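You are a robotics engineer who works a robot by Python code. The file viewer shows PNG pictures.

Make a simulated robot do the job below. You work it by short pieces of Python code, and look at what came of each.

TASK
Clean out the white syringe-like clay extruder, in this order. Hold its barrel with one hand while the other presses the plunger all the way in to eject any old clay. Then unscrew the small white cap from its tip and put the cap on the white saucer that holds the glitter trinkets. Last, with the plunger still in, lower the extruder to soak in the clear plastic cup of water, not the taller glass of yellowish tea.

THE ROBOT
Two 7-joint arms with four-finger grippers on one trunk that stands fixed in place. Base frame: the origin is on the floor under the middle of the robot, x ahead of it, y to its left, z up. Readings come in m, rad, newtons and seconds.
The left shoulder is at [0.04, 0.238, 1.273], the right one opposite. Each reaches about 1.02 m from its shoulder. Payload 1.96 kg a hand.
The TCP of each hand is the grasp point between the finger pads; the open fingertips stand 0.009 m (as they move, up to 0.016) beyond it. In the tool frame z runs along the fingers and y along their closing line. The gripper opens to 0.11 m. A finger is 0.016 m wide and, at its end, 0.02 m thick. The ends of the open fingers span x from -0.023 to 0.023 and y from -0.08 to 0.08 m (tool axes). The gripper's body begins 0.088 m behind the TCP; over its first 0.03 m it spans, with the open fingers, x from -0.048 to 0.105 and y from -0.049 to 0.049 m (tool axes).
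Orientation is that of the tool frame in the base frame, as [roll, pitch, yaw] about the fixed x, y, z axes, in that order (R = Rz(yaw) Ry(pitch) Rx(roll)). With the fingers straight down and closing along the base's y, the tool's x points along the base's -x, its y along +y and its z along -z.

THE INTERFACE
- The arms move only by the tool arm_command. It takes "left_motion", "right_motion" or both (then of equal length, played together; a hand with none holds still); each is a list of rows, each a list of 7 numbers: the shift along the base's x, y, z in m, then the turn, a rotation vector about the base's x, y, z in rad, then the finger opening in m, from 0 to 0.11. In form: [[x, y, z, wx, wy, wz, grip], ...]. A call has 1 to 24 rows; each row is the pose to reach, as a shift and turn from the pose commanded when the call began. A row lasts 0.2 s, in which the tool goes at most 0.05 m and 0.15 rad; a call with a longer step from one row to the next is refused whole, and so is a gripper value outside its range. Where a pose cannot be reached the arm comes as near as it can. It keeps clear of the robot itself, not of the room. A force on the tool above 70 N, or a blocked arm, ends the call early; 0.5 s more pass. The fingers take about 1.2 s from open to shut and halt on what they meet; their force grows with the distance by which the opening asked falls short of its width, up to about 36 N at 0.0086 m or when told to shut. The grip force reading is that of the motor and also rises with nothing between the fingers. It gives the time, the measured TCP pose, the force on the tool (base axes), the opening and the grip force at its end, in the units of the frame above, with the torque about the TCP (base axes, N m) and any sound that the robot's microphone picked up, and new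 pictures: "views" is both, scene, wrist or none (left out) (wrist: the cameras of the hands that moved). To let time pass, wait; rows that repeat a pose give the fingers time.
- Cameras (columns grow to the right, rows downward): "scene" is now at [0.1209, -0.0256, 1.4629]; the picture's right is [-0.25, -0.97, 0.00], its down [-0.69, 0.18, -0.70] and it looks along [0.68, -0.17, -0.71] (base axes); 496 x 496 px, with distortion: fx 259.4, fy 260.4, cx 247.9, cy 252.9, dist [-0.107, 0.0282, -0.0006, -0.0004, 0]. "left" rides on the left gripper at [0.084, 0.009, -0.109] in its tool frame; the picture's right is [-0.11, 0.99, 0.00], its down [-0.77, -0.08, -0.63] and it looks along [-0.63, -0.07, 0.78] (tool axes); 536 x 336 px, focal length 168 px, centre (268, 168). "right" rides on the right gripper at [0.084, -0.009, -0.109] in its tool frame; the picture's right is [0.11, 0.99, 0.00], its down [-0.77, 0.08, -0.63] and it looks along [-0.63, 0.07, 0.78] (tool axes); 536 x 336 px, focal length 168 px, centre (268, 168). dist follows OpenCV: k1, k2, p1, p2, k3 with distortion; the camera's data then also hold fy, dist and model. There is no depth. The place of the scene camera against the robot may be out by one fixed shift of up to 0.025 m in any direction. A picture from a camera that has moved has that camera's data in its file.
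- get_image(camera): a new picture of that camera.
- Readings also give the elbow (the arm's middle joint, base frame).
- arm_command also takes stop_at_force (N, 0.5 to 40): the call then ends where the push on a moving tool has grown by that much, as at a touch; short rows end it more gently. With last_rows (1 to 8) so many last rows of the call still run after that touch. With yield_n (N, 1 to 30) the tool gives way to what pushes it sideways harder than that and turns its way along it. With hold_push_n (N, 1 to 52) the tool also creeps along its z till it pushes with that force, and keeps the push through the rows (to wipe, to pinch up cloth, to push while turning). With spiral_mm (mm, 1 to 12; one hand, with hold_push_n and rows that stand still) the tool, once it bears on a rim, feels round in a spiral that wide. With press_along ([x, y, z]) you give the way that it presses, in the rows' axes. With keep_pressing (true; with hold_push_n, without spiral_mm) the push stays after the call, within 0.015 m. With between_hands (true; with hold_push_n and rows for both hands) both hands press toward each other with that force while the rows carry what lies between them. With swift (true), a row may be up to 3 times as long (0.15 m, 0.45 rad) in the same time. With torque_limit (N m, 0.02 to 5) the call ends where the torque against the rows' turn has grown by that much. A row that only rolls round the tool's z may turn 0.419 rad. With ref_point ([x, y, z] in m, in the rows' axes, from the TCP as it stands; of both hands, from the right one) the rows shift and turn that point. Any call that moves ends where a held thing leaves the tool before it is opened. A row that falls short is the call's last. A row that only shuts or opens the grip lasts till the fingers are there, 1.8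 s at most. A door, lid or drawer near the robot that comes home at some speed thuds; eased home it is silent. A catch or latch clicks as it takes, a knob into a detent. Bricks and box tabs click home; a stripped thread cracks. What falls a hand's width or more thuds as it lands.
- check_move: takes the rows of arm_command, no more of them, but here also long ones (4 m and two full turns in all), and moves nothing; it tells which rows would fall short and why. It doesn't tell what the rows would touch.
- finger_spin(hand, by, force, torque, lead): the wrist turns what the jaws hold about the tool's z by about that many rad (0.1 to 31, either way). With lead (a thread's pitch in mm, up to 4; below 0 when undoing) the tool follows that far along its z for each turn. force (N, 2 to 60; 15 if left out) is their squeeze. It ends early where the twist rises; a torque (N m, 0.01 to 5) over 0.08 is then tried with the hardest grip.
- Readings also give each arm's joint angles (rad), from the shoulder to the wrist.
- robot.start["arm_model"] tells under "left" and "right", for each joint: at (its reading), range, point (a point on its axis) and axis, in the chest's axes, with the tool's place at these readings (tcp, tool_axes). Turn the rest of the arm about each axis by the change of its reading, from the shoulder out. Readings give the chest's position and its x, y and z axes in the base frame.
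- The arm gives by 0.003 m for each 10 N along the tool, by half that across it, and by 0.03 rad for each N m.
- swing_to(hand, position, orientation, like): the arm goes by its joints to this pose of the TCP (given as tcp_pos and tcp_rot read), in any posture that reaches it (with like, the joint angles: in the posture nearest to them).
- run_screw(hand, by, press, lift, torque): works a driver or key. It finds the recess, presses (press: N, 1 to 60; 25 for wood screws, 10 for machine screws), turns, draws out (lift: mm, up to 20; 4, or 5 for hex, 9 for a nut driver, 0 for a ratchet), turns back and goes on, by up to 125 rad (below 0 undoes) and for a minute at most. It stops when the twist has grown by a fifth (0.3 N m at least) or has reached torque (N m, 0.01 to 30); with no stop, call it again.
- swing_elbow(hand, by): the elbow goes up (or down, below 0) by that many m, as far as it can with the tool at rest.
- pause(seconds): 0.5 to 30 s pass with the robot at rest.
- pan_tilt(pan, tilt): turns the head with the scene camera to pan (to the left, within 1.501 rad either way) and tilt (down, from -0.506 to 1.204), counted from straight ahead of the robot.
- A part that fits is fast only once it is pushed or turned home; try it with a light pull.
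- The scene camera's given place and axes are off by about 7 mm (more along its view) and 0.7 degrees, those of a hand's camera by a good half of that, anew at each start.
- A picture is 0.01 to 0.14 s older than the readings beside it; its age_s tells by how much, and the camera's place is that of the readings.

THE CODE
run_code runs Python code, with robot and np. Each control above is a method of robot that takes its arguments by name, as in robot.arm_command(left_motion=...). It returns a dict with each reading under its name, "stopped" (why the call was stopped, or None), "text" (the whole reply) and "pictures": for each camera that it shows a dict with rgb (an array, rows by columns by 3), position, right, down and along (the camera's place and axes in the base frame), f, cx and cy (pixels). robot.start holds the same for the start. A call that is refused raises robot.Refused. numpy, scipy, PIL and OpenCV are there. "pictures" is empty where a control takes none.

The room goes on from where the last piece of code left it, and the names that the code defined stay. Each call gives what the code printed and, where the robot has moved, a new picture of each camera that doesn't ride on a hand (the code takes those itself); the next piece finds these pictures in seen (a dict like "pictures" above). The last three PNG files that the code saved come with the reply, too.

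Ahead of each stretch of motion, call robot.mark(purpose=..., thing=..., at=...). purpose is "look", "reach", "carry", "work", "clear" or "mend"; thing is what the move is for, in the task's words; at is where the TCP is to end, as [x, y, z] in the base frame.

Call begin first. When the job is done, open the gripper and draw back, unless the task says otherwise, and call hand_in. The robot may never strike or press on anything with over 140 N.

Request:
begin()

```text
The code runs in /workdir/runs/start0.
time: 0.0
left_tcp_pos: [0.6696, 0.0416, 1.0586]
left_tcp_rot: [-3.141, 0.0, 2.727]
left_wrist_force: [0.0, -0.1, 0.6]
left_ft_torque: [0.01, 0.02, 0.02]
left_finger_gap: 0.1099
left_finger_force: 0.1
left_joint angles: [1.66, 0.269, -1.689, 1.342, 2.243, -1.81, 1.216]
left_elbow: [0.4711, 0.3232, 1.31]
right_tcp_pos: [0.2666, -0.6357, 1.1493]
right_tcp_rot: [-3.141, 0.0, -3.141]
right_wrist_force: [0.7, -0.7, -0.4]
right_ft_torque: [-0.02, -0.02, 0.0]
right_finger_gap: 0.11
right_finger_force: 0.0
right_joint angles: [1.644, 0.204, 1.321, 2.063, 0.639, 2.168, 0.094]
right_elbow: [0.467, -0.3605, 1.3143]
chest position: [-0.0005, 0.0001, 1.2733]
chest axes: [[1.0, 0.0, 0.0], [0.0, 1.0, 0.0], [0.0, 0.0, 1.0]]
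head pan, tilt: [-0.248, 0.796]
at 0 s; pictures: scene
```

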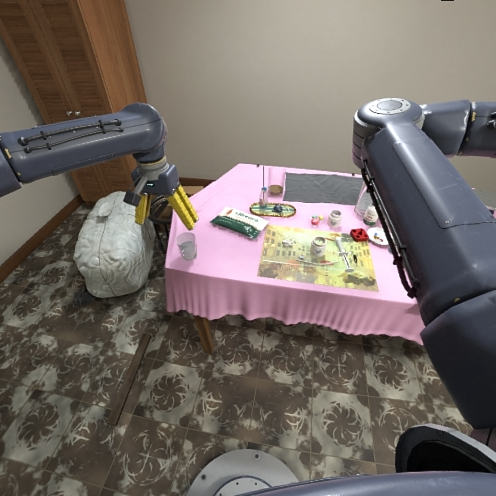

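```python
from PIL import Image
import cv2, json
print({k:v for k,v in robot.start.items() if k not in ('pictures','text')})
def save(p,name,box=None,s=1):
    im=Image.fromarray(np.asarray(p['rgb']).astype(np.uint8))
    if box: im=im.crop(box)
    im=im.resize((int(im.width*s),int(im.height*s)),Image.BICUBIC)
    im.save(name)
r=robot.get_image(camera='scene'); S0=r['pictures']['scene']
print({k:v for k,v in S0.items() if k!='rgb'})
save(S0,'s.png',(160,150,420,310),5)
L0=robot.get_image(camera='left')['pictures']['left']; save(L0,'l.png',s=2)
R0=robot.get_image(camera='right')['pictures']['right']; save(R0,'r.png',s=2)
print({k:v for k,v in L0.items() if k!='rgb'})
print({k:v for k,v in R0.items() if k!='rgb'})
```

```text
{'stopped': None, 'time': 0.0, 'left_tcp_pos': [0.6696, 0.0416, 1.0586], 'left_tcp_rot': [-3.141, 0.0, 2.727], 'left_wrist_force': [0.0, -0.1, 0.6], 'left_ft_torque': [0.01, 0.02, 0.02], 'left_finger_gap': 0.1099, 'left_finger_force': 0.1, 'left_joint angles': [1.66, 0.269, -1.689, 1.342, 2.243, -1.81, 1.216], 'left_elbow': [0.4711, 0.3232, 1.31], 'right_tcp_pos': [0.2666, -0.6357, 1.1493], 'right_tcp_rot': [-3.141, 0.0, -3.141], 'right_wrist_force': [0.7, -0.7, -0.4], 'right_ft_torque': [-0.02, -0.02, 0.0], 'right_finger_gap': 0.11, 'right_finger_force': 0.0, 'right_joint angles': [1.644, 0.204, 1.321, 2.063, 0.639, 2.168, 0.094], 'right_elbow': [0.467, -0.3605, 1.3143], 'chest position': [-0.0005, 0.0001, 1.2733], 'chest axes': [[1.0, 0.0, 0.0], [0.0, 1.0, 0.0], [0.0, 0.0, 1.0]], 'head pan, tilt': [-0.248, 0.796], 'arm_model': {'left': {'at': [1.66033, 0.26948, -1.68965, 1.34268, 2.24292, -1.80938, 1.2158], 'range': [[-1.15192, 2.96706], [-0.40143, 2.56563], [-2.56563, 2.56563], [0.03491, 2.51327], [-2.86234, 2.86234], [-2.86234, 2.86234], [-3.00197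, 3.00197]], 'point': [[0.04, 0.1611, 0.0], [0.04, 0.2383, 0.0], [0.1675, 0.2736, 0.0114], [0.4739, 0.3244, 0.035], [0.556, 0.2443, 0.0305], [0.669, 0.0406, 0.0135], [0.669, 0.0406, -0.0415]], 'axis': [[0.0, -1.0, 0.0], [-0.0894, 0.0, 0.996], [-0.9601, -0.2661, -0.0862], [0.0573, 0.1144, -0.9918], [-0.4839, 0.8721, 0.0726], [-0.8646, 0.0522, 0.4997], [-0.0005, 0.0001, 1.0]], 'slides': [False, False, False, False, False, False, False], 'tcp': [0.6691, 0.0406, -0.2143], 'tool_axes': [[-0.915, 0.4034, -0.0005], [0.4034, 0.915, 0.0001], [0.0005, -0.0001, -1.0]]}, 'right': {'at': [1.64358, 0.20368, 1.32069, 2.06228, 0.63879, 2.16718, 0.09495], 'range': [[-1.15192, 2.96706], [-0.40143, 2.56563], [-2.56563, 2.56563], [0.03491, 2.51327], [-2.86234, 2.86234], [-2.86234, 2.86234], [-3.00197, 3.00197]], 'point': [[0.04, -0.1611, 0.0], [0.04, -0.2383, 0.0], [0.1697, -0.2652, 0.0094], [0.4652, -0.3592, 0.0392], [0.419, -0.4614, 0.0637], [0.2673, -0.6345, 0.1038], [0.2673, -0.6345, 0.0488]], 'axis': [[0.0, -1.0, 0.0], [0.0726, 0.0, -0.9974], [0.9767, -0.2023, 0.0711], [0.0204, -0.2424, -0.97], [-0.6492, -0.741, 0.1715], [0.082, -0.8624, -0.4995], [0.0001, -0.0008, -1.0]], 'slides': [False, False, False, False, False, False, False], 'tcp': [0.2674, -0.6346, -0.1241], 'tool_axes': [[-1.0, 0.0002, -0.0001], [0.0002, 1.0, -0.0008], [0.0001, -0.0008, -1.0]]}}}
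{'position': array([ 0.1209, -0.0256,  1.4629]), 'right': array([-0.2456, -0.9694,  0.    ]), 'down': array([-0.6922,  0.1754, -0.7001]), 'along': array([ 0.6786, -0.172 , -0.7141]), 'f': 259.4, 'cx': 247.9, 'cy': 252.9, 'fy': 260.4, 'dist': array([-0.107 ,  0.0282, -0.0006, -0.0004,  0.    ]), 'model': 'radial', 'age_s': 0.032}
{'position': array([0.5974, 0.0831, 1.1697]), 'right': array([4.990e-01, 8.666e-01, 5.000e-04]), 'down': array([ 0.6719, -0.3873,  0.6313]), 'along': array([ 0.5473, -0.3147, -0.7755]), 'f': 168.0, 'cx': 268.0, 'cy': 168.0, 'age_s': 0.047}
{'position': array([ 0.1855, -0.6434,  1.2579]), 'right': array([-1.067e-01,  9.943e-01,  5.000e-04]), 'down': array([0.7722, 0.0826, 0.63  ]), 'along': array([ 0.6264,  0.0676, -0.7765]), 'f': 168.0, 'cx': 268.0, 'cy': 168.0, 'age_s': 0.026}
at 0 s; pictures: s.png, l.png, r.png
```

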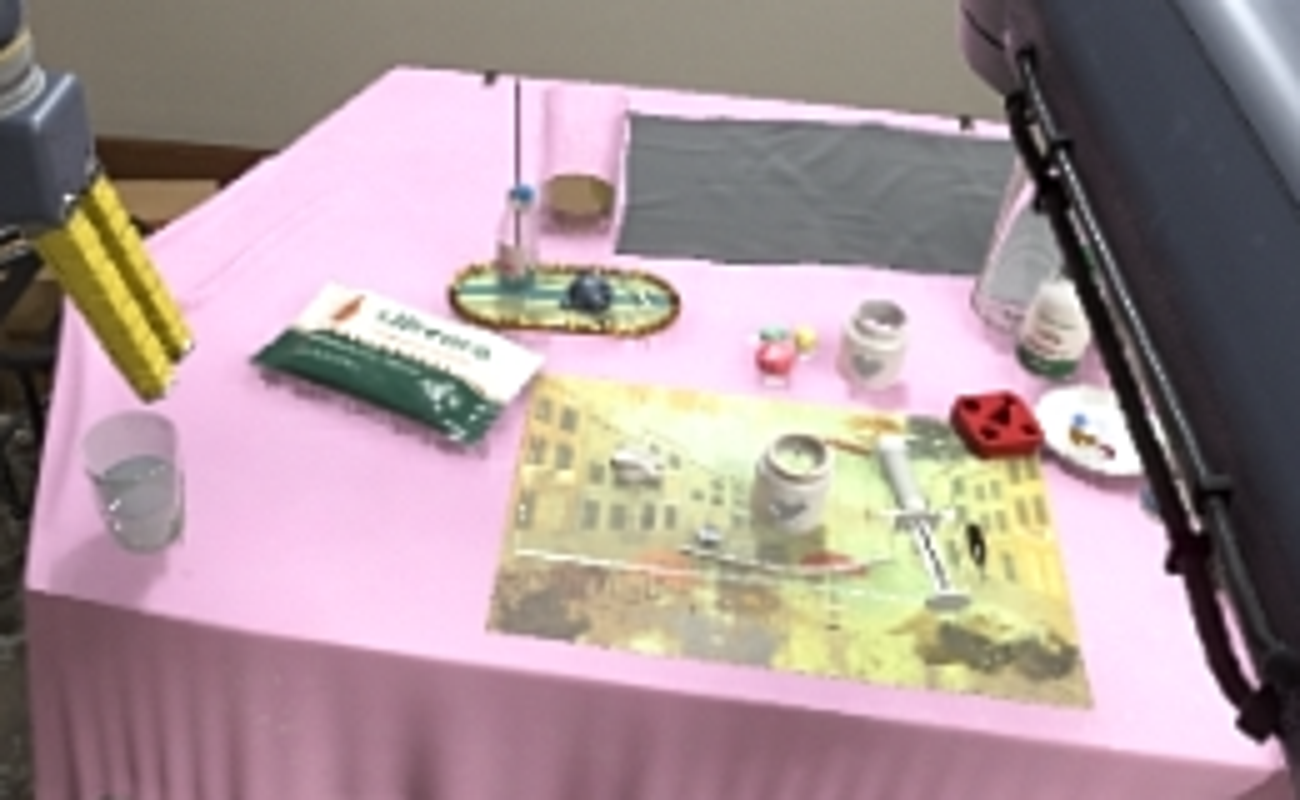

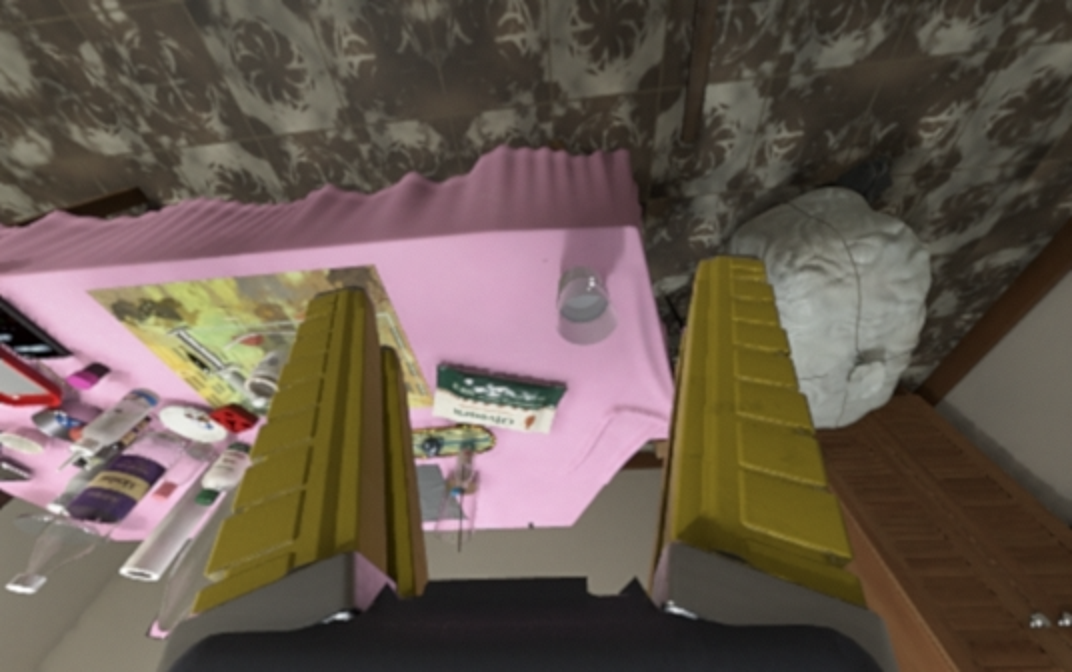

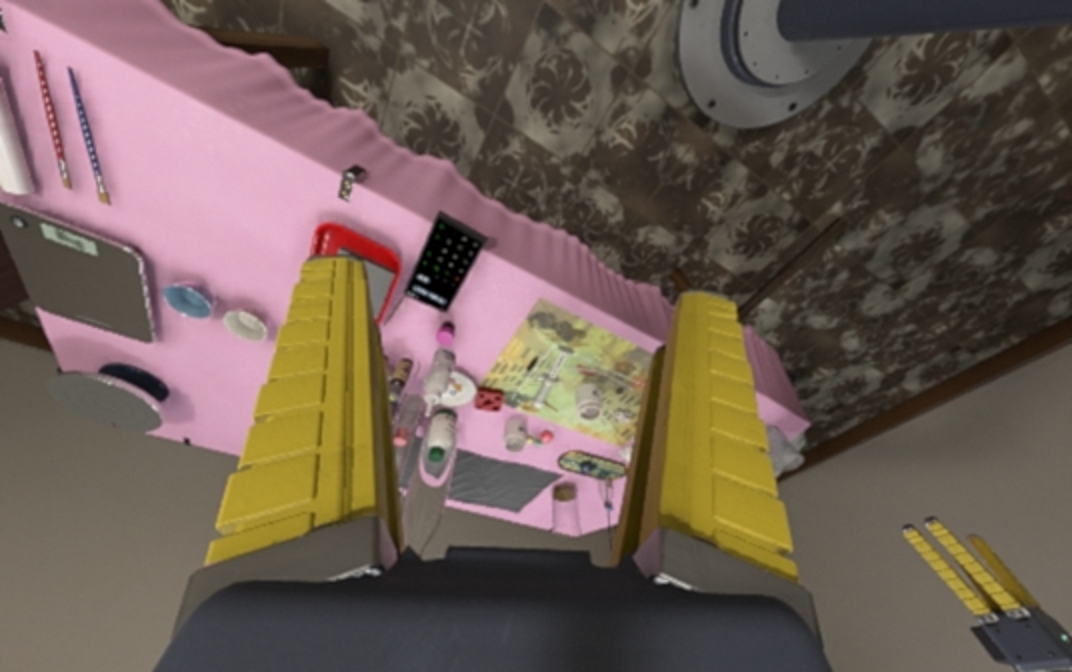

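```python
from scipy.spatial.transform import Rotation as Rot
np.set_printoptions(precision=4,suppress=True,linewidth=150)
def ray(p,u,v):
    f=p['f'];fy=p.get('fy',f)
    if 'dist' in p:
        K=np.array([[f,0,p['cx']],[0,fy,p['cy']],[0,0,1.]])
        x,y=cv2.undistortPoints(np.array([[[u,v]]],float),K,np.array(p['dist'],float))[0,0]
    else: x,y=(u-p['cx'])/f,(v-p['cy'])/fy
    d=np.array(p['along'])+x*np.array(p['right'])+y*np.array(p['down'])
    return np.array(p['position'],float),d/np.linalg.norm(d)
def proj(p,X):
    d=np.array(X,float)-np.array(p['position']);z=d@p['along'];x=d@p['right']/z;y=d@p['down']/z
    if 'dist' in p:
        k1,k2,p1,p2,k3=p['dist'];r2=x*x+y*y;s=1+k1*r2+k2*r2*r2
        x,y=x*s+2*p1*x*y+p2*(r2+2*x*x),y*s+p1*(r2+2*y*y)+2*p2*x*y
    return np.array([p['cx']+p['f']*x,p['cy']+p.get('fy',p['f'])*y])
def tri(*obs):
    A=np.zeros((3,3));b=np.zeros(3);rs=[ray(*o) for o in obs]
    for o,d in rs:
        M=np.eye(3)-np.outer(d,d);A+=M;b+=M@o
    X=np.linalg.solve(A,b)
    return X,[round(float(np.linalg.norm(np.cross(X-o,d))),4) for o,d in rs]
def onz(p,u,v,z):
    o,d=ray(p,u,v);return o+d*(z-o[2])/d[2]
print(tri((S0,257.4,276),(L0,188,132.5)))
print(tri((S0,378.6,291.6),(L0,44,145.5),(R0,270.5,149.5)))
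print(tri((S0,378.6,291.6),(R0,270.5,149.5)))
print(tri((L0,44,145.5),(R0,270.5,149.5)))
def avg(cam,n=6):
    ps=[robot.get_image(camera=cam)['pictures'][cam] for i in range(n)]
    p=dict(ps[-1]);p['rgb']=np.mean([np.asarray(q['rgb'],float) for q in ps],0);return p
S0=avg('scene');L0=avg('left');R0=avg('right')
save(S0,'s.png',(300,200,400,300),10)
save(L0,'l.png',(60,130,160,230),10)
save(R0,'r.png',(200,140,320,240),10)
```

```text
(array([ 0.67  , -0.2005,  0.7657]), [0.0031, 0.0031])
(array([ 0.5032, -0.594 ,  0.7554]), [0.0084, 0.0061, 0.0064])
(array([ 0.5151, -0.5983,  0.7385]), [0.0016, 0.0016])
(array([ 0.5004, -0.5988,  0.7584]), [0.0036, 0.0036])
at 0 s; pictures: s.png, l.png, r.png
```

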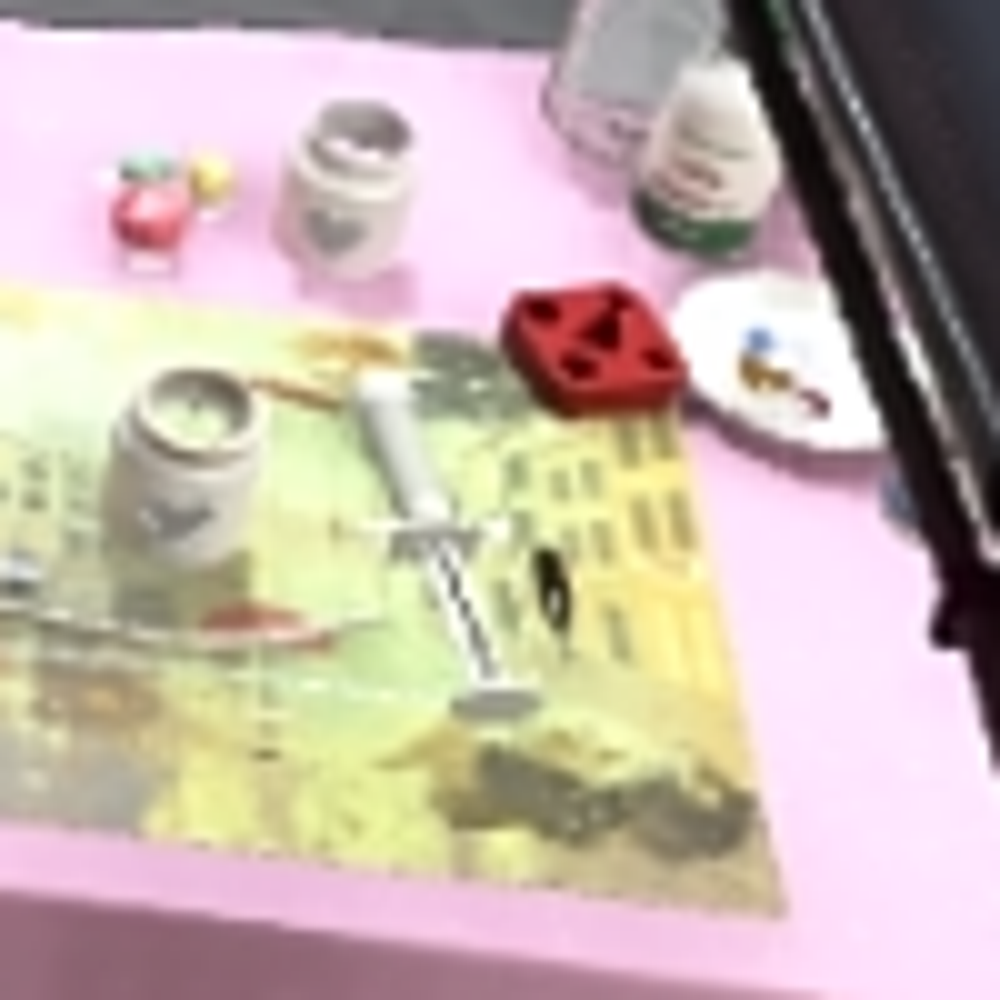

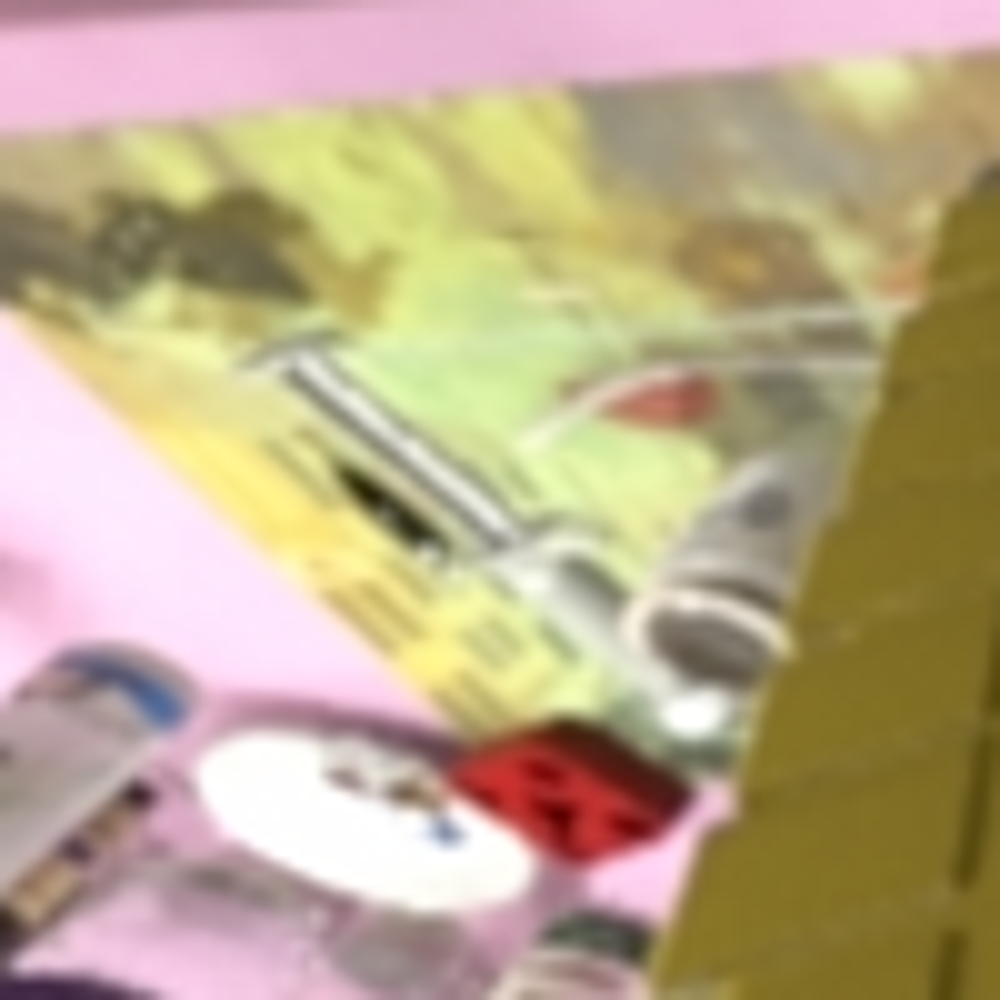

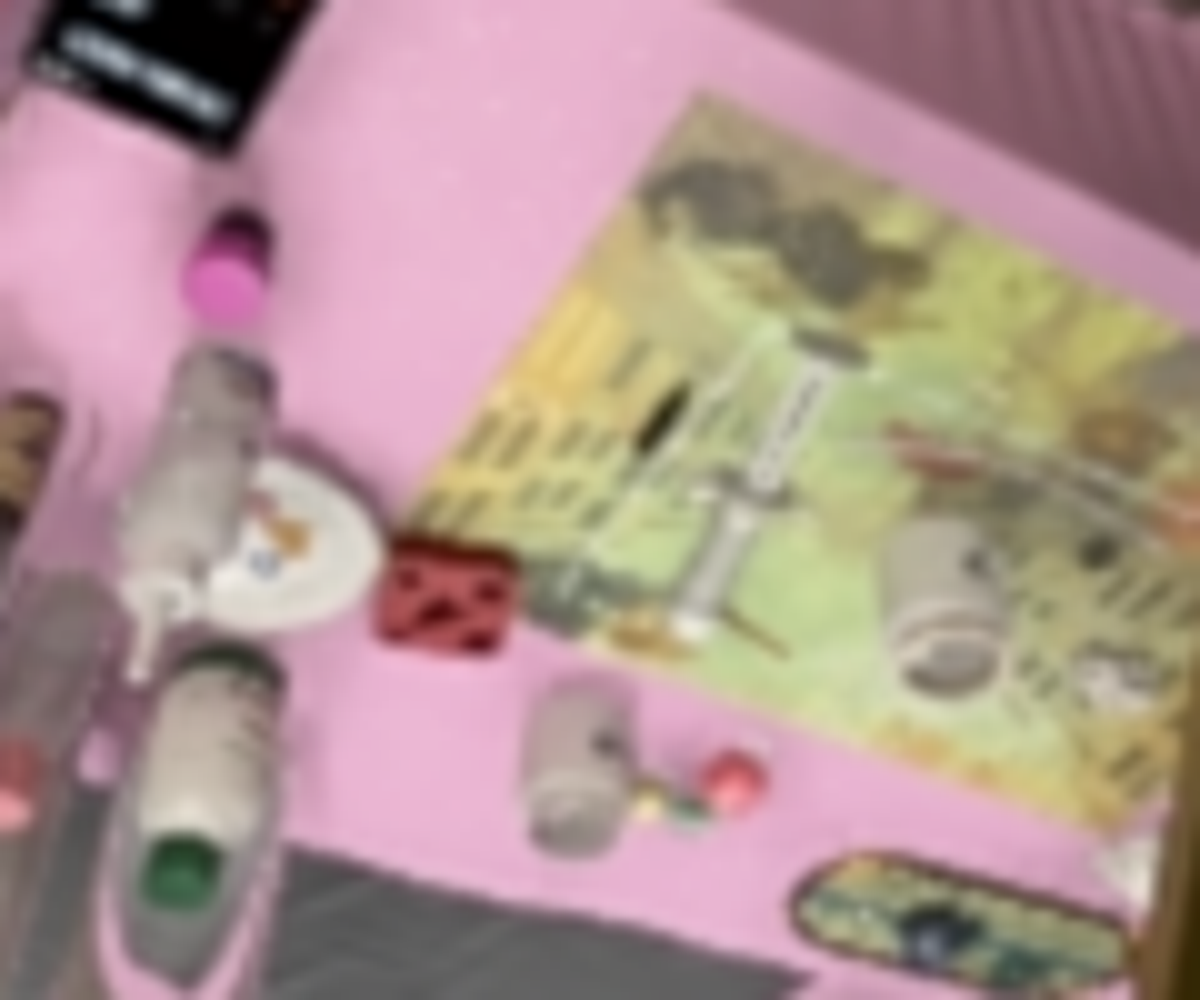

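```python
def z2(u,v,box,s): return (box[0]+u/s-0.5,box[1]+v/s-0.5)
bs=(300,200);bl=(60,130);br=(200,140)
def t3(s,l,r):
    o=[]
    if s:o.append((S0,*z2(*s,bs,10)))
    if l:o.append((L0,*z2(*l,bl,10)))
    if r:o.append((R0,*z2(*r,br,10)))
    return tri(*o),[onz(*x,0.768) for x in o]
print('cap',t3((385,385),(695,715),(688,628)))
print('flange',t3((435,535),(530,545),(745,490)))
print('thumb',t3((497,700),(290,352),(830,348)))
print('saucer',t3((795,360),(365,820),(280,545)))
print('jar top',t3((198,408),(705,635),(950,665)))
print('jar2 top',t3((365,130),None,(572,825)))
print('red',t3((595,335),(570,795),(445,605)))
print('cup rim',tri((S0,186.5,238.5),(L0,293,159)))
print('cup base',tri((S0,189,255),(L0,292,142)))
# top view mosaics
def top(p,z=0.755,x0=0.35,x1=1.15,y0=-1.0,y1=0.2,res=0.001):
    xs=np.arange(x1,x0,-res);ys=np.arange(y1,y0,-res)
    X,Y=np.meshgrid(xs,ys,indexing='ij');P=np.stack([X,Y,np.full_like(X,z)],-1)
    d=P-p['position'];zz=d@p['along'];x=d@p['right']/zz;y=d@p['down']/zz
    if 'dist' in p:
        k1,k2,p1,p2,k3=p['dist'];r2=x*x+y*y;s=1+k1*r2+k2*r2*r2;x,y=x*s,y*s
    u=p['cx']+p['f']*x;v=p['cy']+p.get('fy',p['f'])*y
    u[zz<0]=-1
    im=cv2.remap(np.asarray(p['rgb']).astype(np.uint8),u.astype(np.float32),v.astype(np.float32),cv2.INTER_CUBIC)
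    st=0.1 if (x1-x0)>0.35 else 0.02
    for gx in np.arange(np.ceil(x0/st)*st,x1,st):
        i=int((x1-gx)/res);cv2.line(im,(0,i),(25,i),(0,0,255),1);cv2.putText(im,'%.2f'%gx,(0,i),0,0.45,(0,0,255))
        for gy in np.arange(np.ceil(y0/st)*st,y1,st):
            j=int((y1-gy)/res);cv2.circle(im,(j,i),2,(0,0,255),-1)
    for gy in np.arange(np.ceil(y0/st)*st,y1,st):
        j=int((y1-gy)/res);cv2.putText(im,'%.2f'%gy,(j-20,12),0,0.45,(0,0,255))
    return Image.fromarray(im)
top(S0).save('a.png');top(L0).save('b.png');top(R0).save('c.png')
```

```text
cap ((array([ 0.7622, -0.5719,  0.7788]), [0.013, 0.0081, 0.0081]), [array([ 0.7732, -0.5657,  0.768 ]), array([ 0.7616, -0.5995,  0.768 ]), array([ 0.7782, -0.5782,  0.768 ])])
flange ((array([ 0.6876, -0.5563,  0.7679]), [0.0127, 0.0083, 0.0077]), [array([ 0.6917, -0.5437,  0.768 ]), array([ 0.6812, -0.5643,  0.768 ]), array([ 0.6875, -0.5641,  0.768 ])])
thumb ((array([ 0.6048, -0.5344,  0.7701]), [0.0117, 0.008, 0.0074]), [array([ 0.6113, -0.5249,  0.768 ]), array([ 0.5979, -0.5451,  0.768 ]), array([ 0.606 , -0.5415,  0.768 ])])
saucer ((array([ 0.7376, -0.7507,  0.773 ]), [0.0114, 0.0065, 0.0066]), [array([ 0.7451, -0.7433,  0.768 ]), array([ 0.7354, -0.7709,  0.768 ]), array([ 0.7421, -0.7583,  0.768 ])])
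jar top ((array([ 0.727 , -0.4659,  0.8189]), [0.0144, 0.0099, 0.0092]), [array([ 0.7792, -0.4852,  0.768 ]), array([ 0.7372, -0.5555,  0.768 ]), array([ 0.7916, -0.4555,  0.768 ])])
jar2 top ((array([ 0.905 , -0.6211,  0.7894]), [0.0001, 0.0001]), [array([ 0.9297, -0.6399,  0.768 ]), array([ 0.938 , -0.6201,  0.768 ])])
red ((array([ 0.7729, -0.6793,  0.7686]), [0.0131, 0.0082, 0.0078]), [array([ 0.7795, -0.6678,  0.768 ]), array([ 0.7662, -0.686 ,  0.768 ]), array([ 0.774 , -0.6872,  0.768 ])])
cup rim (array([0.8301, 0.0183, 0.8467]), [0.0013, 0.0013])
cup base (array([0.8413, 0.0226, 0.7534]), [0.0022, 0.0022])
at 0 s; pictures: a.png, b.png, c.png
```

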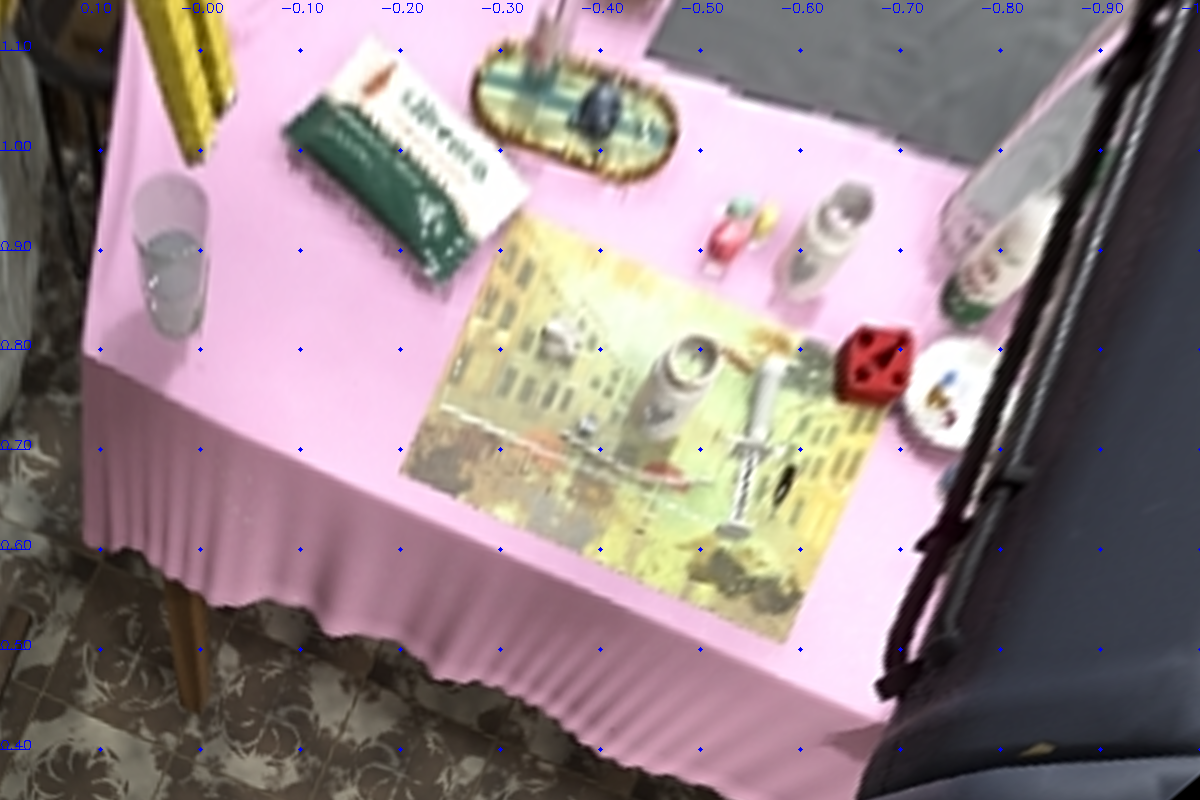

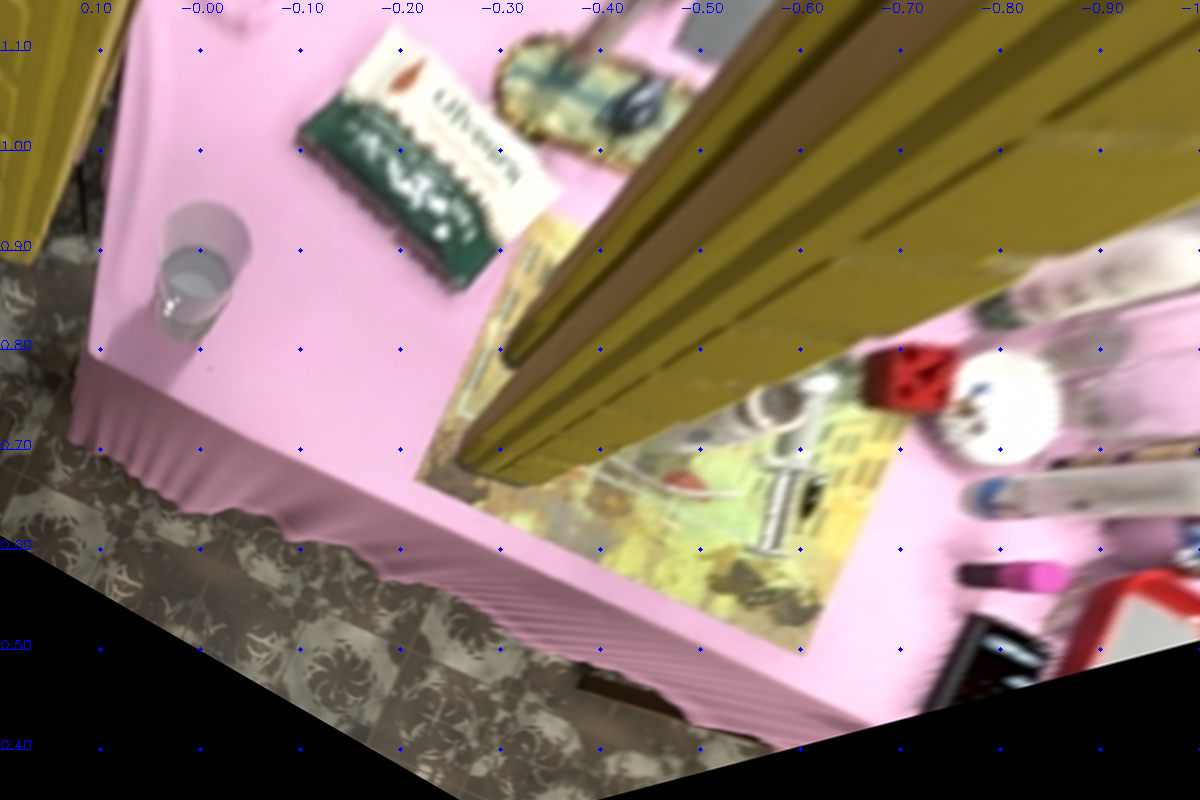

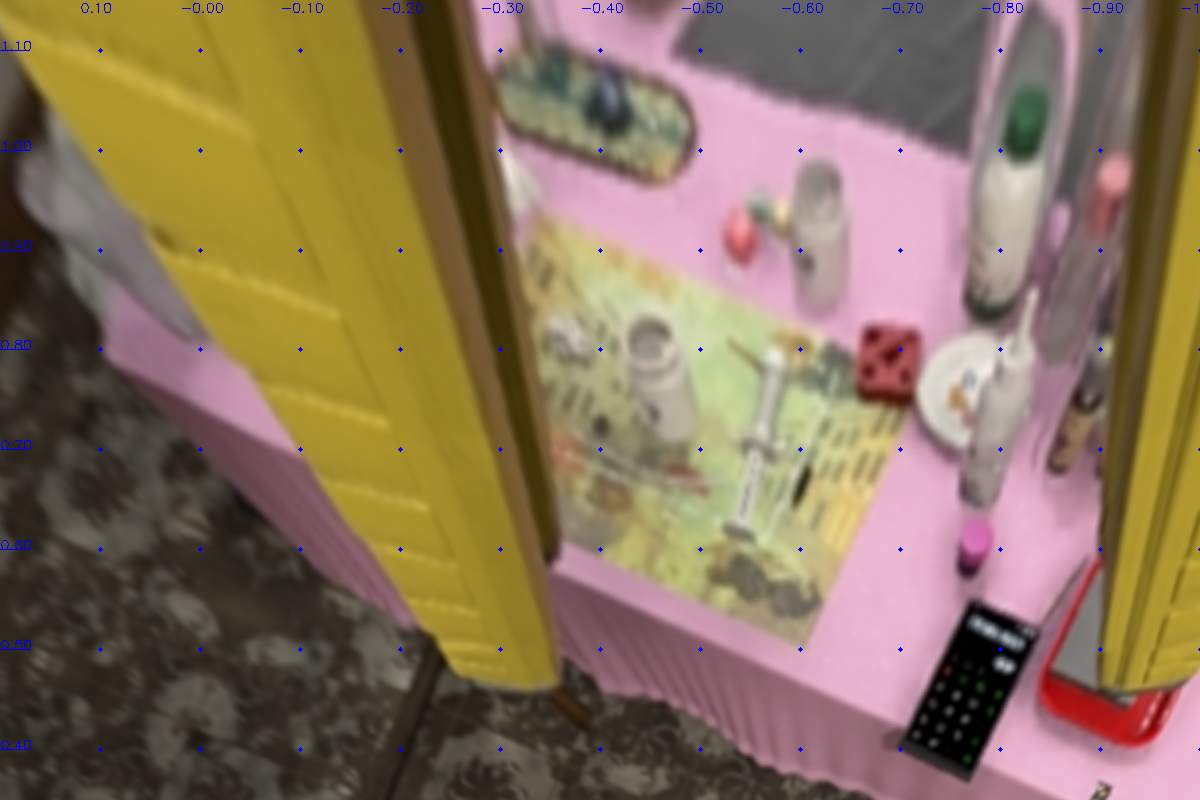

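```python
from scipy.optimize import least_squares
AM=robot.start['arm_model'];CH=np.array(robot.start['chest position'])
def fk(h,q,full=False):
    m=AM[h];R=np.eye(3);t=np.zeros(3);pts=[]
    for i in range(7):
        a=np.array(m['axis'][i]);a=a/np.linalg.norm(a);p=np.array(m['point'][i])
        pts.append(R@p+t+CH)
        Ri=Rot.from_rotvec(a*(q[i]-m['at'][i])).as_matrix()
        t=t+R@(p-Ri@p);R=R@Ri
    P=R@np.array(m['tcp'])+t+CH;T=R@np.array(m['tool_axes']).T
    return (P,T,pts) if full else (P,T)
def ik(h,P,T,q0,w=1e-3):
    rg=np.array(AM[h]['range']);q0=np.clip(q0,rg[:,0]+.031,rg[:,1]-.031)
    def f(q):
        p,t=fk(h,q);return np.r_[p-P,0.3*Rot.from_matrix(t@T.T).as_rotvec(),w*(q-q0)]
    s=least_squares(f,q0,bounds=(rg[:,0]+.03,rg[:,1]-.03))
    return s.x,np.linalg.norm(s.fun[:6])
def unit(v): v=np.array(v,float);return v/np.linalg.norm(v)
def frame(z,x):
    z=unit(z);x=np.array(x,float);x=unit(x-z*(x@z));return np.c_[x,np.cross(z,x),z]
ST=dict(robot.start)
CMD={h:[np.array(ST[h+'_tcp_pos']),Rot.from_euler('xyz',ST[h+'_tcp_rot']).as_matrix(),0.11] for h in('left','right')}
def meas(h): return np.array(ST[h+'_tcp_pos']),Rot.from_euler('xyz',ST[h+'_tcp_rot']).as_matrix()
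qR=np.array(ST['right_joint angles']);qL=np.array(ST['left_joint angles'])
def tilt(P,sh,deg):
    d=unit([P[0]-sh[0],P[1]-sh[1],0]);a=np.radians(deg);return frame(d*np.sin(a)+np.array([0,0,-np.cos(a)]),-d)
for dg in (20,30,35,40,45,50):
    P=np.array([0.72,-0.74,0.785]);print('saucer',dg,ik('right',P,tilt(P,(0.04,-.238),dg),qR))
for dg in (10,15,20,25,30):
    P=np.array([0.835,0.02,0.855]);print('cup',dg,ik('left',P,tilt(P,(0.04,.238),dg),qL))
ax=unit([0.165,-0.039,0]);Tg=frame([0,0,-1],-ax)
print(ik('right',np.array([0.725,-0.567,0.77]),Tg,qR))
def row(h,P,T,g): return [*(np.array(P)-CMD[h][0]),*Rot.from_matrix(T@CMD[h][1].T).as_rotvec(),g]
print(robot.check_move(right_motion=[row('right',[0.70,-0.56,0.87],Tg,0.05),row('right',[0.725,-0.567,0.77],Tg,0.05)])['text'])
```

```text
saucer 20 (array([1.1712, 0.5196, 1.8619, 0.1714, 1.3422, 0.9729, 2.7535]), np.float64(0.02260311064230626))
saucer 30 (array([1.1617, 0.4559, 1.884 , 0.309 , 1.5139, 0.7847, 2.6586]), np.float64(0.00015610948188748516))
saucer 35 (array([1.1923, 0.3614, 1.9531, 0.5398, 1.7199, 0.6823, 2.4042]), np.float64(5.410786675800797e-05))
saucer 40 (array([1.2258, 0.3258, 2.0763, 0.6565, 1.8945, 0.5649, 2.1646]), np.float64(4.003498748709019e-05))
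saucer 45 (array([1.2602, 0.3179, 2.215 , 0.7325, 2.144 , 0.4662, 1.8345]), np.float64(3.1765552768500025e-05))
saucer 50 (array([1.2572, 0.3025, 2.2519, 0.7819, 2.4722, 0.4534, 1.5018]), np.float64(2.764876290163472e-05))
cup 10 (array([ 1.331 , -0.1861, -1.762 ,  0.1714,  2.0173, -1.3074,  0.4732]), np.float64(0.01661673469315998))
cup 15 (array([ 1.326 , -0.1841, -1.7973,  0.1762,  2.0117, -1.2203,  0.4504]), np.float64(0.002023085603550415))
cup 20 (array([ 1.3506, -0.0216, -1.7975,  0.5563,  1.8031, -1.1001,  0.6843]), np.float64(1.6825914751875012e-05))
cup 25 (array([ 1.3529,  0.0518, -1.8044,  0.7284,  1.6391, -1.0032,  0.8153]), np.float64(8.871657047949411e-06))
cup 30 (array([ 1.3455,  0.104 , -1.8039,  0.8491,  1.4663, -0.9257,  0.9379]), np.float64(7.289878545227501e-06))
(array([1.1992, 0.3441, 1.7375, 0.1717, 1.1992, 1.4086, 2.4205]), np.float64(0.016010701701578183))
right hand would fall short: row 2 (row 2: the arm is stretched; short by 0.031 m and 0.0 rad; no clear posture reaches the last pose from here; it does with the tool turned by [-0.122, -0.506, 0.0] rad about the base axes)
at 0 s; pictures: scene
```

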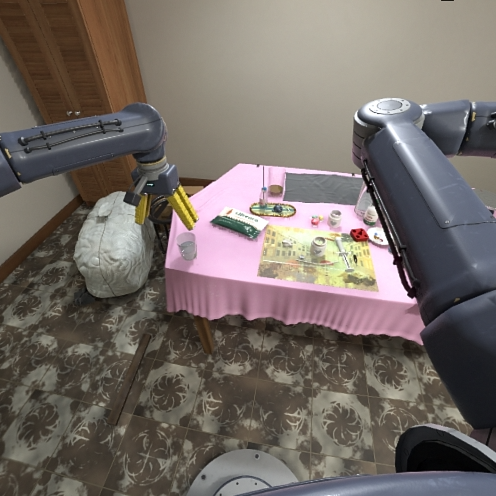

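```python
def gripR(a,deg,up=(0,0,1),side=1):
    a=unit(a);u=unit(np.array(up)-a*(a@np.array(up)));t=np.radians(deg)
    return frame(-u*np.cos(t)+a*np.sin(t),-a*side)
for dg in (8,10,12,14,16):
    Tg=gripR(ax,dg)
    print(dg,robot.check_move(right_motion=[row('right',[0.69,-0.56,0.87],Tg,0.05),row('right',[0.717,-0.565,0.772],Tg,0.05)])['text'])
Tg=gripR(ax,14)
a1=unit([0.42,-0.91,0]);B=np.array([0.663,-0.264,0.93])
a2=unit([0,-1,0.0]);C=np.array([0.56,-0.17,1.02])
hl=row('left',*CMD['left'])
for name,lx in (('up',[0,0,1]),('down',[0,0,-1]),('near',[-1,0,0]),('far',[1,0,0])):
    TL=frame(a1,lx);TL2=frame(a2,lx)
    RR=[row('right',[0.69,-0.56,0.87],Tg,0.05),row('right',[0.717,-0.565,0.772],Tg,0.05),row('right',[0.69,-0.56,0.9],Tg,0.02),row('right',B,gripR(a1,14),0.02),row('right',B,gripR(a1,14),0.02),row('right',B,gripR(a1,14),0.02),row('right',B+[0,0,0.06],gripR(a1,14),0.05),row('right',C+a2*0.05,frame(-a2,[0,0,1]),0.05),row('right',C,frame(-a2,[0,0,1]),0.05)]
    LL=[hl,hl,hl,row('left',B-a1*0.15,TL,0),row('left',B-a1*0.05,TL,0),row('left',B-a1*0.04,TL,0.05),row('left',B-a1*0.04,TL,0.05),row('left',C-a2*0.08,TL2,0.05),row('left',C-a2*0.08,TL2,0.05)]
    print(name,robot.check_move(right_motion=RR,left_motion=LL)['text'])
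    print(ik('left',B-a1*0.05,TL,qL))
```

```text
8 every row is in reach
10 every row is in reach
12 every row is in reach
14 every row is in reach
16 every row is in reach
up left hand would fall short: row 8, 9 (row 8: the arm would meet the other arm; short by 0.008 m and 0.017 rad; another posture of the arm reaches the last pose)
right hand would fall short: row 7, 8, 9 (row 7: the arm would meet the robot's body; short by 0.016 m and 0.0 rad; another posture of the arm reaches the last pose)
(array([ 0.7551,  0.1437, -1.188 ,  1.333 ,  2.4835, -0.1235,  1.4597]), np.float64(1.0896217068776049e-05))
down left hand would fall short: row 8, 9 (row 8: the arm would meet the other arm; short by 0.058 m and 0.157 rad; another posture of the arm reaches the last pose)
right hand would fall short: row 7, 8, 9 (row 7: the arm would meet the robot's body; short by 0.02 m and 0.0 rad; another posture of the arm reaches the last pose)
(array([ 0.8813,  0.1786, -1.409 ,  1.3334,  0.9134,  0.1565, -0.0857]), np.float64(1.813957372977491e-05))
near right hand would fall short: row 7, 8, 9 (row 7: the arm would meet the robot's body; short by 0.02 m and 0.0 rad; another posture of the arm reaches the last pose)
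(array([ 0.6105,  0.0615, -0.9155,  1.3332,  1.8022, -0.3426,  0.466 ]), np.float64(1.1713478185925225e-05))
far right hand would fall short: row 7, 8, 9 (row 7: the arm would meet the robot's body; short by 0.016 m and 0.0 rad; another posture of the arm reaches the last pose)
(array([ 0.817 ,  0.1646, -1.2977,  1.3334,  0.2217,  0.1002, -1.0199]), np.float64(2.5510207161978416e-05))
at 0 s; pictures: scene
```

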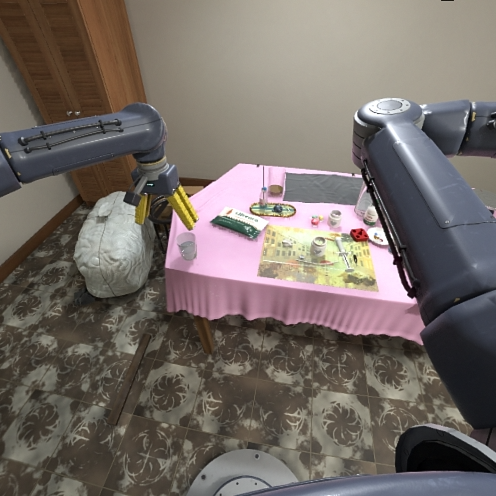

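```python
Tg=gripR(ax,10);Ppre=np.array([0.69,-0.558,0.90])
rng=np.random.default_rng(0)
def ik_fix(h,P,T,q0,j,v):
    rg=np.array(AM[h]['range']);q0=np.clip(q0,rg[:,0]+.031,rg[:,1]-.031)
    def f(q):
        p,t=fk(h,q);return np.r_[p-P,0.3*Rot.from_matrix(t@T.T).as_rotvec(),0.1*(q[j]-v)]
    s=least_squares(f,q0,bounds=(rg[:,0]+.03,rg[:,1]-.03));return s.x,np.linalg.norm(s.fun)
def allsol(h,P,T,v,n=14):
    out=[]
    for k in range(n):
        q,e=ik_fix(h,P,T,np.r_[1.1,0.5,v,0.8,rng.uniform(-2.7,2.7,3)],2,v)
        if e<1e-3 and not any(np.abs(q-o).max()<0.05 for o in out): out.append(q)
    return out
def dev(h,q0,q1):
    F=[fk(h,q0+(q1-q0)*s,True) for s in np.linspace(0,1,21)];P=np.array([f[0] for f in F])
    d=unit(P[-1]-P[0]);return np.linalg.norm(np.cross(P-P[0],d),axis=1).max(),P[:,2].min(),P
for v in (0.3,0,-0.5,-1.0,-1.4):
    for q in allsol('right',Ppre,Tg,v):
        d=dev('right',qR,q);print(q,round(d[0],3),round(d[1],3),d[2][10],fk('right',q,True)[2][3])
```

```text
[ 0.8102  0.3622  0.3     1.1247  0.9039 -2.3026  0.631 ] 0.525 0.9 [ 0.4952 -0.785   1.5599] [ 0.3585 -0.4041  1.0132]
[0.8103 0.362  0.3    1.1247 2.3601 2.3025 2.0875] 0.242 0.9 [ 0.5403 -0.7518  1.2093] [ 0.3586 -0.404   1.0132]
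[ 0.7832  0.5244  0.      1.1246  1.1838 -2.223   0.7883] 0.565 0.9 [ 0.4924 -0.7479  1.617 ] [ 0.3332 -0.4598  1.0251]
[0.7832 0.5242 0.     1.1248 2.7431 2.2231 2.348 ] 0.302 0.9 [ 0.5597 -0.7646  1.2725] [ 0.3332 -0.4597  1.025 ]
[ 0.8565  0.7553 -0.5     1.1246  1.476  -1.9541  0.8842] 0.631 0.9 [ 0.4796 -0.6761  1.7027] [ 0.3101 -0.53    1.0769]
[ 1.0465  0.8942 -1.      1.1246  1.6642 -1.6761  0.8845] 0.697 0.9 [ 0.4694 -0.5906  1.7744] [ 0.307  -0.5659  1.139 ]
[ 1.2435  0.9409 -1.4     1.1246  1.7921 -1.4749  0.855 ] 0.748 0.9 [ 0.4637 -0.514   1.8205] [ 0.313  -0.5767  1.1862]
at 0 s; pictures: none, as the robot has not moved
```

```python
a1=unit([np.cos(np.radians(-75)),np.sin(np.radians(-75)),0]);B=np.array([0.66,-0.26,0.96])
back=np.cross(a1,[0,0,1.]);print(back)
for side in (1,-1):
  Tg=gripR(ax,10,side=side)
  for v0 in (1.3,):
    q0=[q for q in allsol('right',np.array([0.70,-0.55,0.90]),Tg,v0) if q[5]>0][0];print('side',side,q0)
    for pit in (45,20,0):
        up=back*np.cos(np.radians(pit))+np.array([0,0,1.])*np.sin(np.radians(pit))
        T=gripR(a1,10,up,side)
        for v in (0.2,-0.3,-0.8,-1.2):
            for q in allsol('right',B,T,v,8):
                d=dev('right',q0,q);print(pit,q,round(d[0],3),round(d[1],3),d[2][10],fk('right',q,True)[2][3])
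```

```text
[-0.9659 -0.2588  0.    ]
side 1 [ 1.2004 -0.014   1.3     1.0947  1.5763  1.8107  1.7869]
45 [ 0.4318 -0.1415  0.2     2.0147  2.4383  1.9929 -2.6532] 0.03 0.9 [ 0.6858 -0.5229  0.9347] [ 0.2526 -0.1822  0.8881]
45 [ 0.4317 -0.1411  0.2     2.0147  0.6133 -1.9931  1.8047] 0.348 0.9 [ 0.73   -0.5984  1.2443] [ 0.2526 -0.1824  0.888 ]
45 [ 0.4582  0.3865 -0.3     2.0146  0.8593 -1.8901  2.4135] 0.48 0.9 [ 0.7144 -0.6067  1.3783] [ 0.2506 -0.3959  0.9163]
45 [ 0.7023  0.7277 -0.8     2.0146  0.9178 -1.6632  2.7833] 0.607 0.9 [ 0.6973 -0.5585  1.5181] [ 0.2806 -0.5148  1.0238]
20 [ 0.2174 -0.1012  0.2     2.0509  0.5611 -1.255   1.5316] 0.294 0.898 [ 0.6563 -0.6552  1.1745] [ 0.1662 -0.2     0.8497]
20 [ 0.2446  0.4373 -0.3     2.0509  0.3602 -1.1398  2.2887] 0.445 0.9 [ 0.6501 -0.6586  1.329 ] [ 0.1681 -0.4167  0.8879]
20 [ 0.4939  0.7747 -0.8     2.051   0.2173 -1.1548  2.8905] 0.574 0.9 [ 0.663  -0.5856  1.4747] [ 0.2174 -0.5308  0.9911]
20 [ 0.4936  0.7745 -0.8     2.0509  2.7284  1.1547 -0.8809] 0.356 0.9 [ 0.7047 -0.6889  1.2279] [ 0.2174 -0.5307  0.991 ]
20 [ 0.7684  0.8939 -1.2     2.0509  2.6447  1.1993 -0.5729] 0.459 0.9 [ 0.7249 -0.6472  1.3444] [ 0.2573 -0.5639  1.0649]
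0 [ 0.1069 -0.088   0.2     1.9427  0.7081 -0.6463  1.1529] 0.234 0.892 [ 0.6188 -0.6829  1.0911] [ 0.1187 -0.2058  0.8378]
0 [ 0.107  -0.0884  0.2     1.943  -2.7661  0.6465 -2.3205] 0.387 0.894 [ 0.553  -0.5252  1.2585] [ 0.1188 -0.2056  0.8379]
0 [ 0.1321  0.4142 -0.3     1.9427  2.6361  0.5623 -0.9511] 0.193 0.9 [ 0.6774 -0.7041  1.0565] [ 0.1246 -0.4073  0.8719]
0 [ 0.1323  0.4146 -0.3     1.9429 -0.2179 -0.5627  2.4774] 0.411 0.9 [ 0.6173 -0.6673  1.2858] [ 0.1246 -0.4075  0.872 ]
0 [ 0.3682  0.7399 -0.8     1.9426  2.183   0.8711 -0.3222] 0.348 0.9 [ 0.6772 -0.7137  1.2136] [ 0.1842 -0.5191  0.9617]
0 [ 0.6322  0.8589 -1.2     1.9426  2.0646  1.0974 -0.1229] 0.436 0.9 [ 0.6985 -0.6703  1.3161] [ 0.2337 -0.5532  1.0282]
0 [ 0.6325  0.859  -1.2     1.943  -0.4829 -1.0977 -2.6714] 0.607 0.9 [ 0.7014 -0.4868  1.5108] [ 0.2337 -0.5532  1.0283]
side -1 [ 1.2006 -0.0138  1.3     1.094   1.5763  1.8104 -1.354 ]
45 [ 0.432  -0.1407  0.2     2.0145  0.6137 -1.9933 -1.3365] 0.349 0.9 [ 0.7301 -0.5984  1.2445] [ 0.2527 -0.1826  0.8881]
45 [ 0.4321 -0.1411  0.2     2.0145  2.4385  1.9932  0.4885] 0.03 0.9 [ 0.6858 -0.5231  0.9347] [ 0.2527 -0.1824  0.8881]
45 [ 0.4584  0.3869 -0.3     2.0144  0.8597 -1.89   -0.7281] 0.48 0.9 [ 0.7144 -0.6067  1.3784] [ 0.2507 -0.3961  0.9164]
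45 [ 0.7025  0.7279 -0.8     2.0144  0.918  -1.6629 -0.3586] 0.607 0.9 [ 0.6972 -0.5587  1.5182] [ 0.2806 -0.5149  1.0239]
45 [ 0.9732  0.8511 -1.2     2.0144  0.9074 -1.5049 -0.1588] 0.691 0.9 [ 0.6826 -0.4856  1.6128] [ 0.3064 -0.5507  1.1059]
20 [ 0.2176 -0.1007  0.2     2.0509  0.5615 -1.2553 -1.6096] 0.295 0.898 [ 0.6564 -0.6552  1.1747] [ 0.1662 -0.2002  0.8497]
20 [ 0.2447  0.4378 -0.3     2.0509  0.3605 -1.1398 -0.8527] 0.445 0.9 [ 0.6501 -0.6587  1.3292] [ 0.1681 -0.4169  0.888 ]
20 [ 0.4941  0.7751 -0.8     2.0509  0.2175 -1.1546 -0.2511] 0.574 0.9 [ 0.6629 -0.5856  1.4748] [ 0.2174 -0.5309  0.9912]
20 [ 0.4938  0.7749 -0.8     2.0509  2.7288  1.1544  2.2609] 0.356 0.9 [ 0.7047 -0.6891  1.228 ] [ 0.2174 -0.5309  0.9911]
20 [ 0.7689  0.8943 -1.2     2.051   0.1627 -1.199   0.0857] 0.654 0.9 [ 0.6714 -0.4962  1.566 ] [ 0.2573 -0.564   1.0651]
20 [ 0.7686  0.8942 -1.2     2.0509  2.6451  1.1989  2.5689] 0.459 0.9 [ 0.7249 -0.6474  1.3445] [ 0.2573 -0.564   1.0651]
0 [ 0.107  -0.0875  0.2     1.9428  0.7081 -0.6464 -1.9882] 0.234 0.892 [ 0.6188 -0.683   1.0913] [ 0.1188 -0.206   0.8378]
0 [ 0.1071 -0.088   0.2     1.9431 -2.7661  0.6467  0.8215] 0.387 0.894 [ 0.5531 -0.5253  1.2586] [ 0.1188 -0.2058  0.8379]
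0 [ 0.1322  0.4147 -0.3     1.9428  2.6363  0.5624  2.1908] 0.193 0.9 [ 0.6774 -0.7043  1.0566] [ 0.1246 -0.4075  0.872 ]
0 [ 0.1323  0.4151 -0.3     1.943  -0.2176 -0.5627 -0.6639] 0.411 0.9 [ 0.6173 -0.6674  1.286 ] [ 0.1246 -0.4077  0.8721]
0 [ 0.3685  0.7405 -0.8     1.943  -0.5002 -0.8714  0.135 ] 0.534 0.9 [ 0.6688 -0.5777  1.4289] [ 0.1843 -0.5193  0.9619]
0 [ 0.3683  0.7403 -0.8     1.9427  2.1832  0.871   2.8197] 0.348 0.9 [ 0.6772 -0.7139  1.2137] [ 0.1842 -0.5192  0.9618]
0 [ 0.6326  0.8593 -1.2     1.943  -0.4828 -1.0975  0.4703] 0.607 0.9 [ 0.7014 -0.487   1.5108] [ 0.2337 -0.5533  1.0284]
at 0 s; pictures: none, as the robot has not moved
```

```python
def hd(deg,el=0): 
    d,e=np.radians(deg),np.radians(el);return np.array([np.cos(d)*np.cos(e),np.sin(d)*np.cos(e),np.sin(e)])
for side in (1,-1):
  Tg=gripR(ax,10,side=side)
  for pit in (0,-15):
    up=back*np.cos(np.radians(pit))+np.array([0,0,1.])*np.sin(np.radians(pit))
    B=np.array([0.66,-0.26,1.0])
    T=gripR(a1,10,up,side);TL=frame(a1,[0,0,1]);a2=hd(-120);C=np.array([0.58,-0.12,1.05]);TL2=frame(a2,[0,0,1]);T2=frame(-a2,T[:,0])
    Ps=np.array([0.72,-0.74,0.79])
    RR=[row('right',[0.69,-0.56,0.87],Tg,0.05),row('right',[0.717,-0.565,0.772],Tg,0.05),row('right',[0.69,-0.56,0.9],Tg,0.02),row('right',B,T,0.02),row('right',B,T,0.02),row('right',B,T,0.02),row('right',B-T[:,2]*0.06,T,0.05),row('right',C+a2*0.05,T2,0.05),row('right',C,T2,0.05)]
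    LL=[hl,hl,hl,row('left',B-a1*0.15,TL,0),row('left',B-a1*0.05,TL,0),row('left',B-a1*0.04,TL,0.05),row('left',B-a1*0.04,TL,0.05),row('left',C-a2*0.08,TL2,0.05),row('left',C-a2*0.08,TL2,0.05)]
    r=robot.check_move(right_motion=RR,left_motion=LL);print(side,pit,r['text'])
print(r.keys())
```

```text
1 0 right hand would fall short: row 4, 5, 6, 7, 8, 9 (row 4: joint 2, 3 at its end (1 is at the shoulder); short by 0.005 m and 0.035 rad; another posture of the arm reaches the last pose)
1 -15 right hand would fall short: row 7, 8, 9 (row 7: joint 2, 3 at its end (1 is at the shoulder); short by 0.021 m and 0.0 rad; another posture of the arm reaches the last pose)
-1 0 right hand would fall short: row 4, 5, 6, 7, 8, 9 (row 4: joint 2, 3 at its end (1 is at the shoulder); short by 0.006 m and 0.035 rad; another posture of the arm reaches the last pose)
-1 -15 right hand would fall short: row 7, 8, 9 (row 7: joint 2, 3 at its end (1 is at the shoulder); short by 0.031 m and 0.0 rad; another posture of the arm reaches the last pose)
dict_keys(['stopped', 'text', 'right hand would fall short', 'pictures'])
at 0 s; pictures: scene
```

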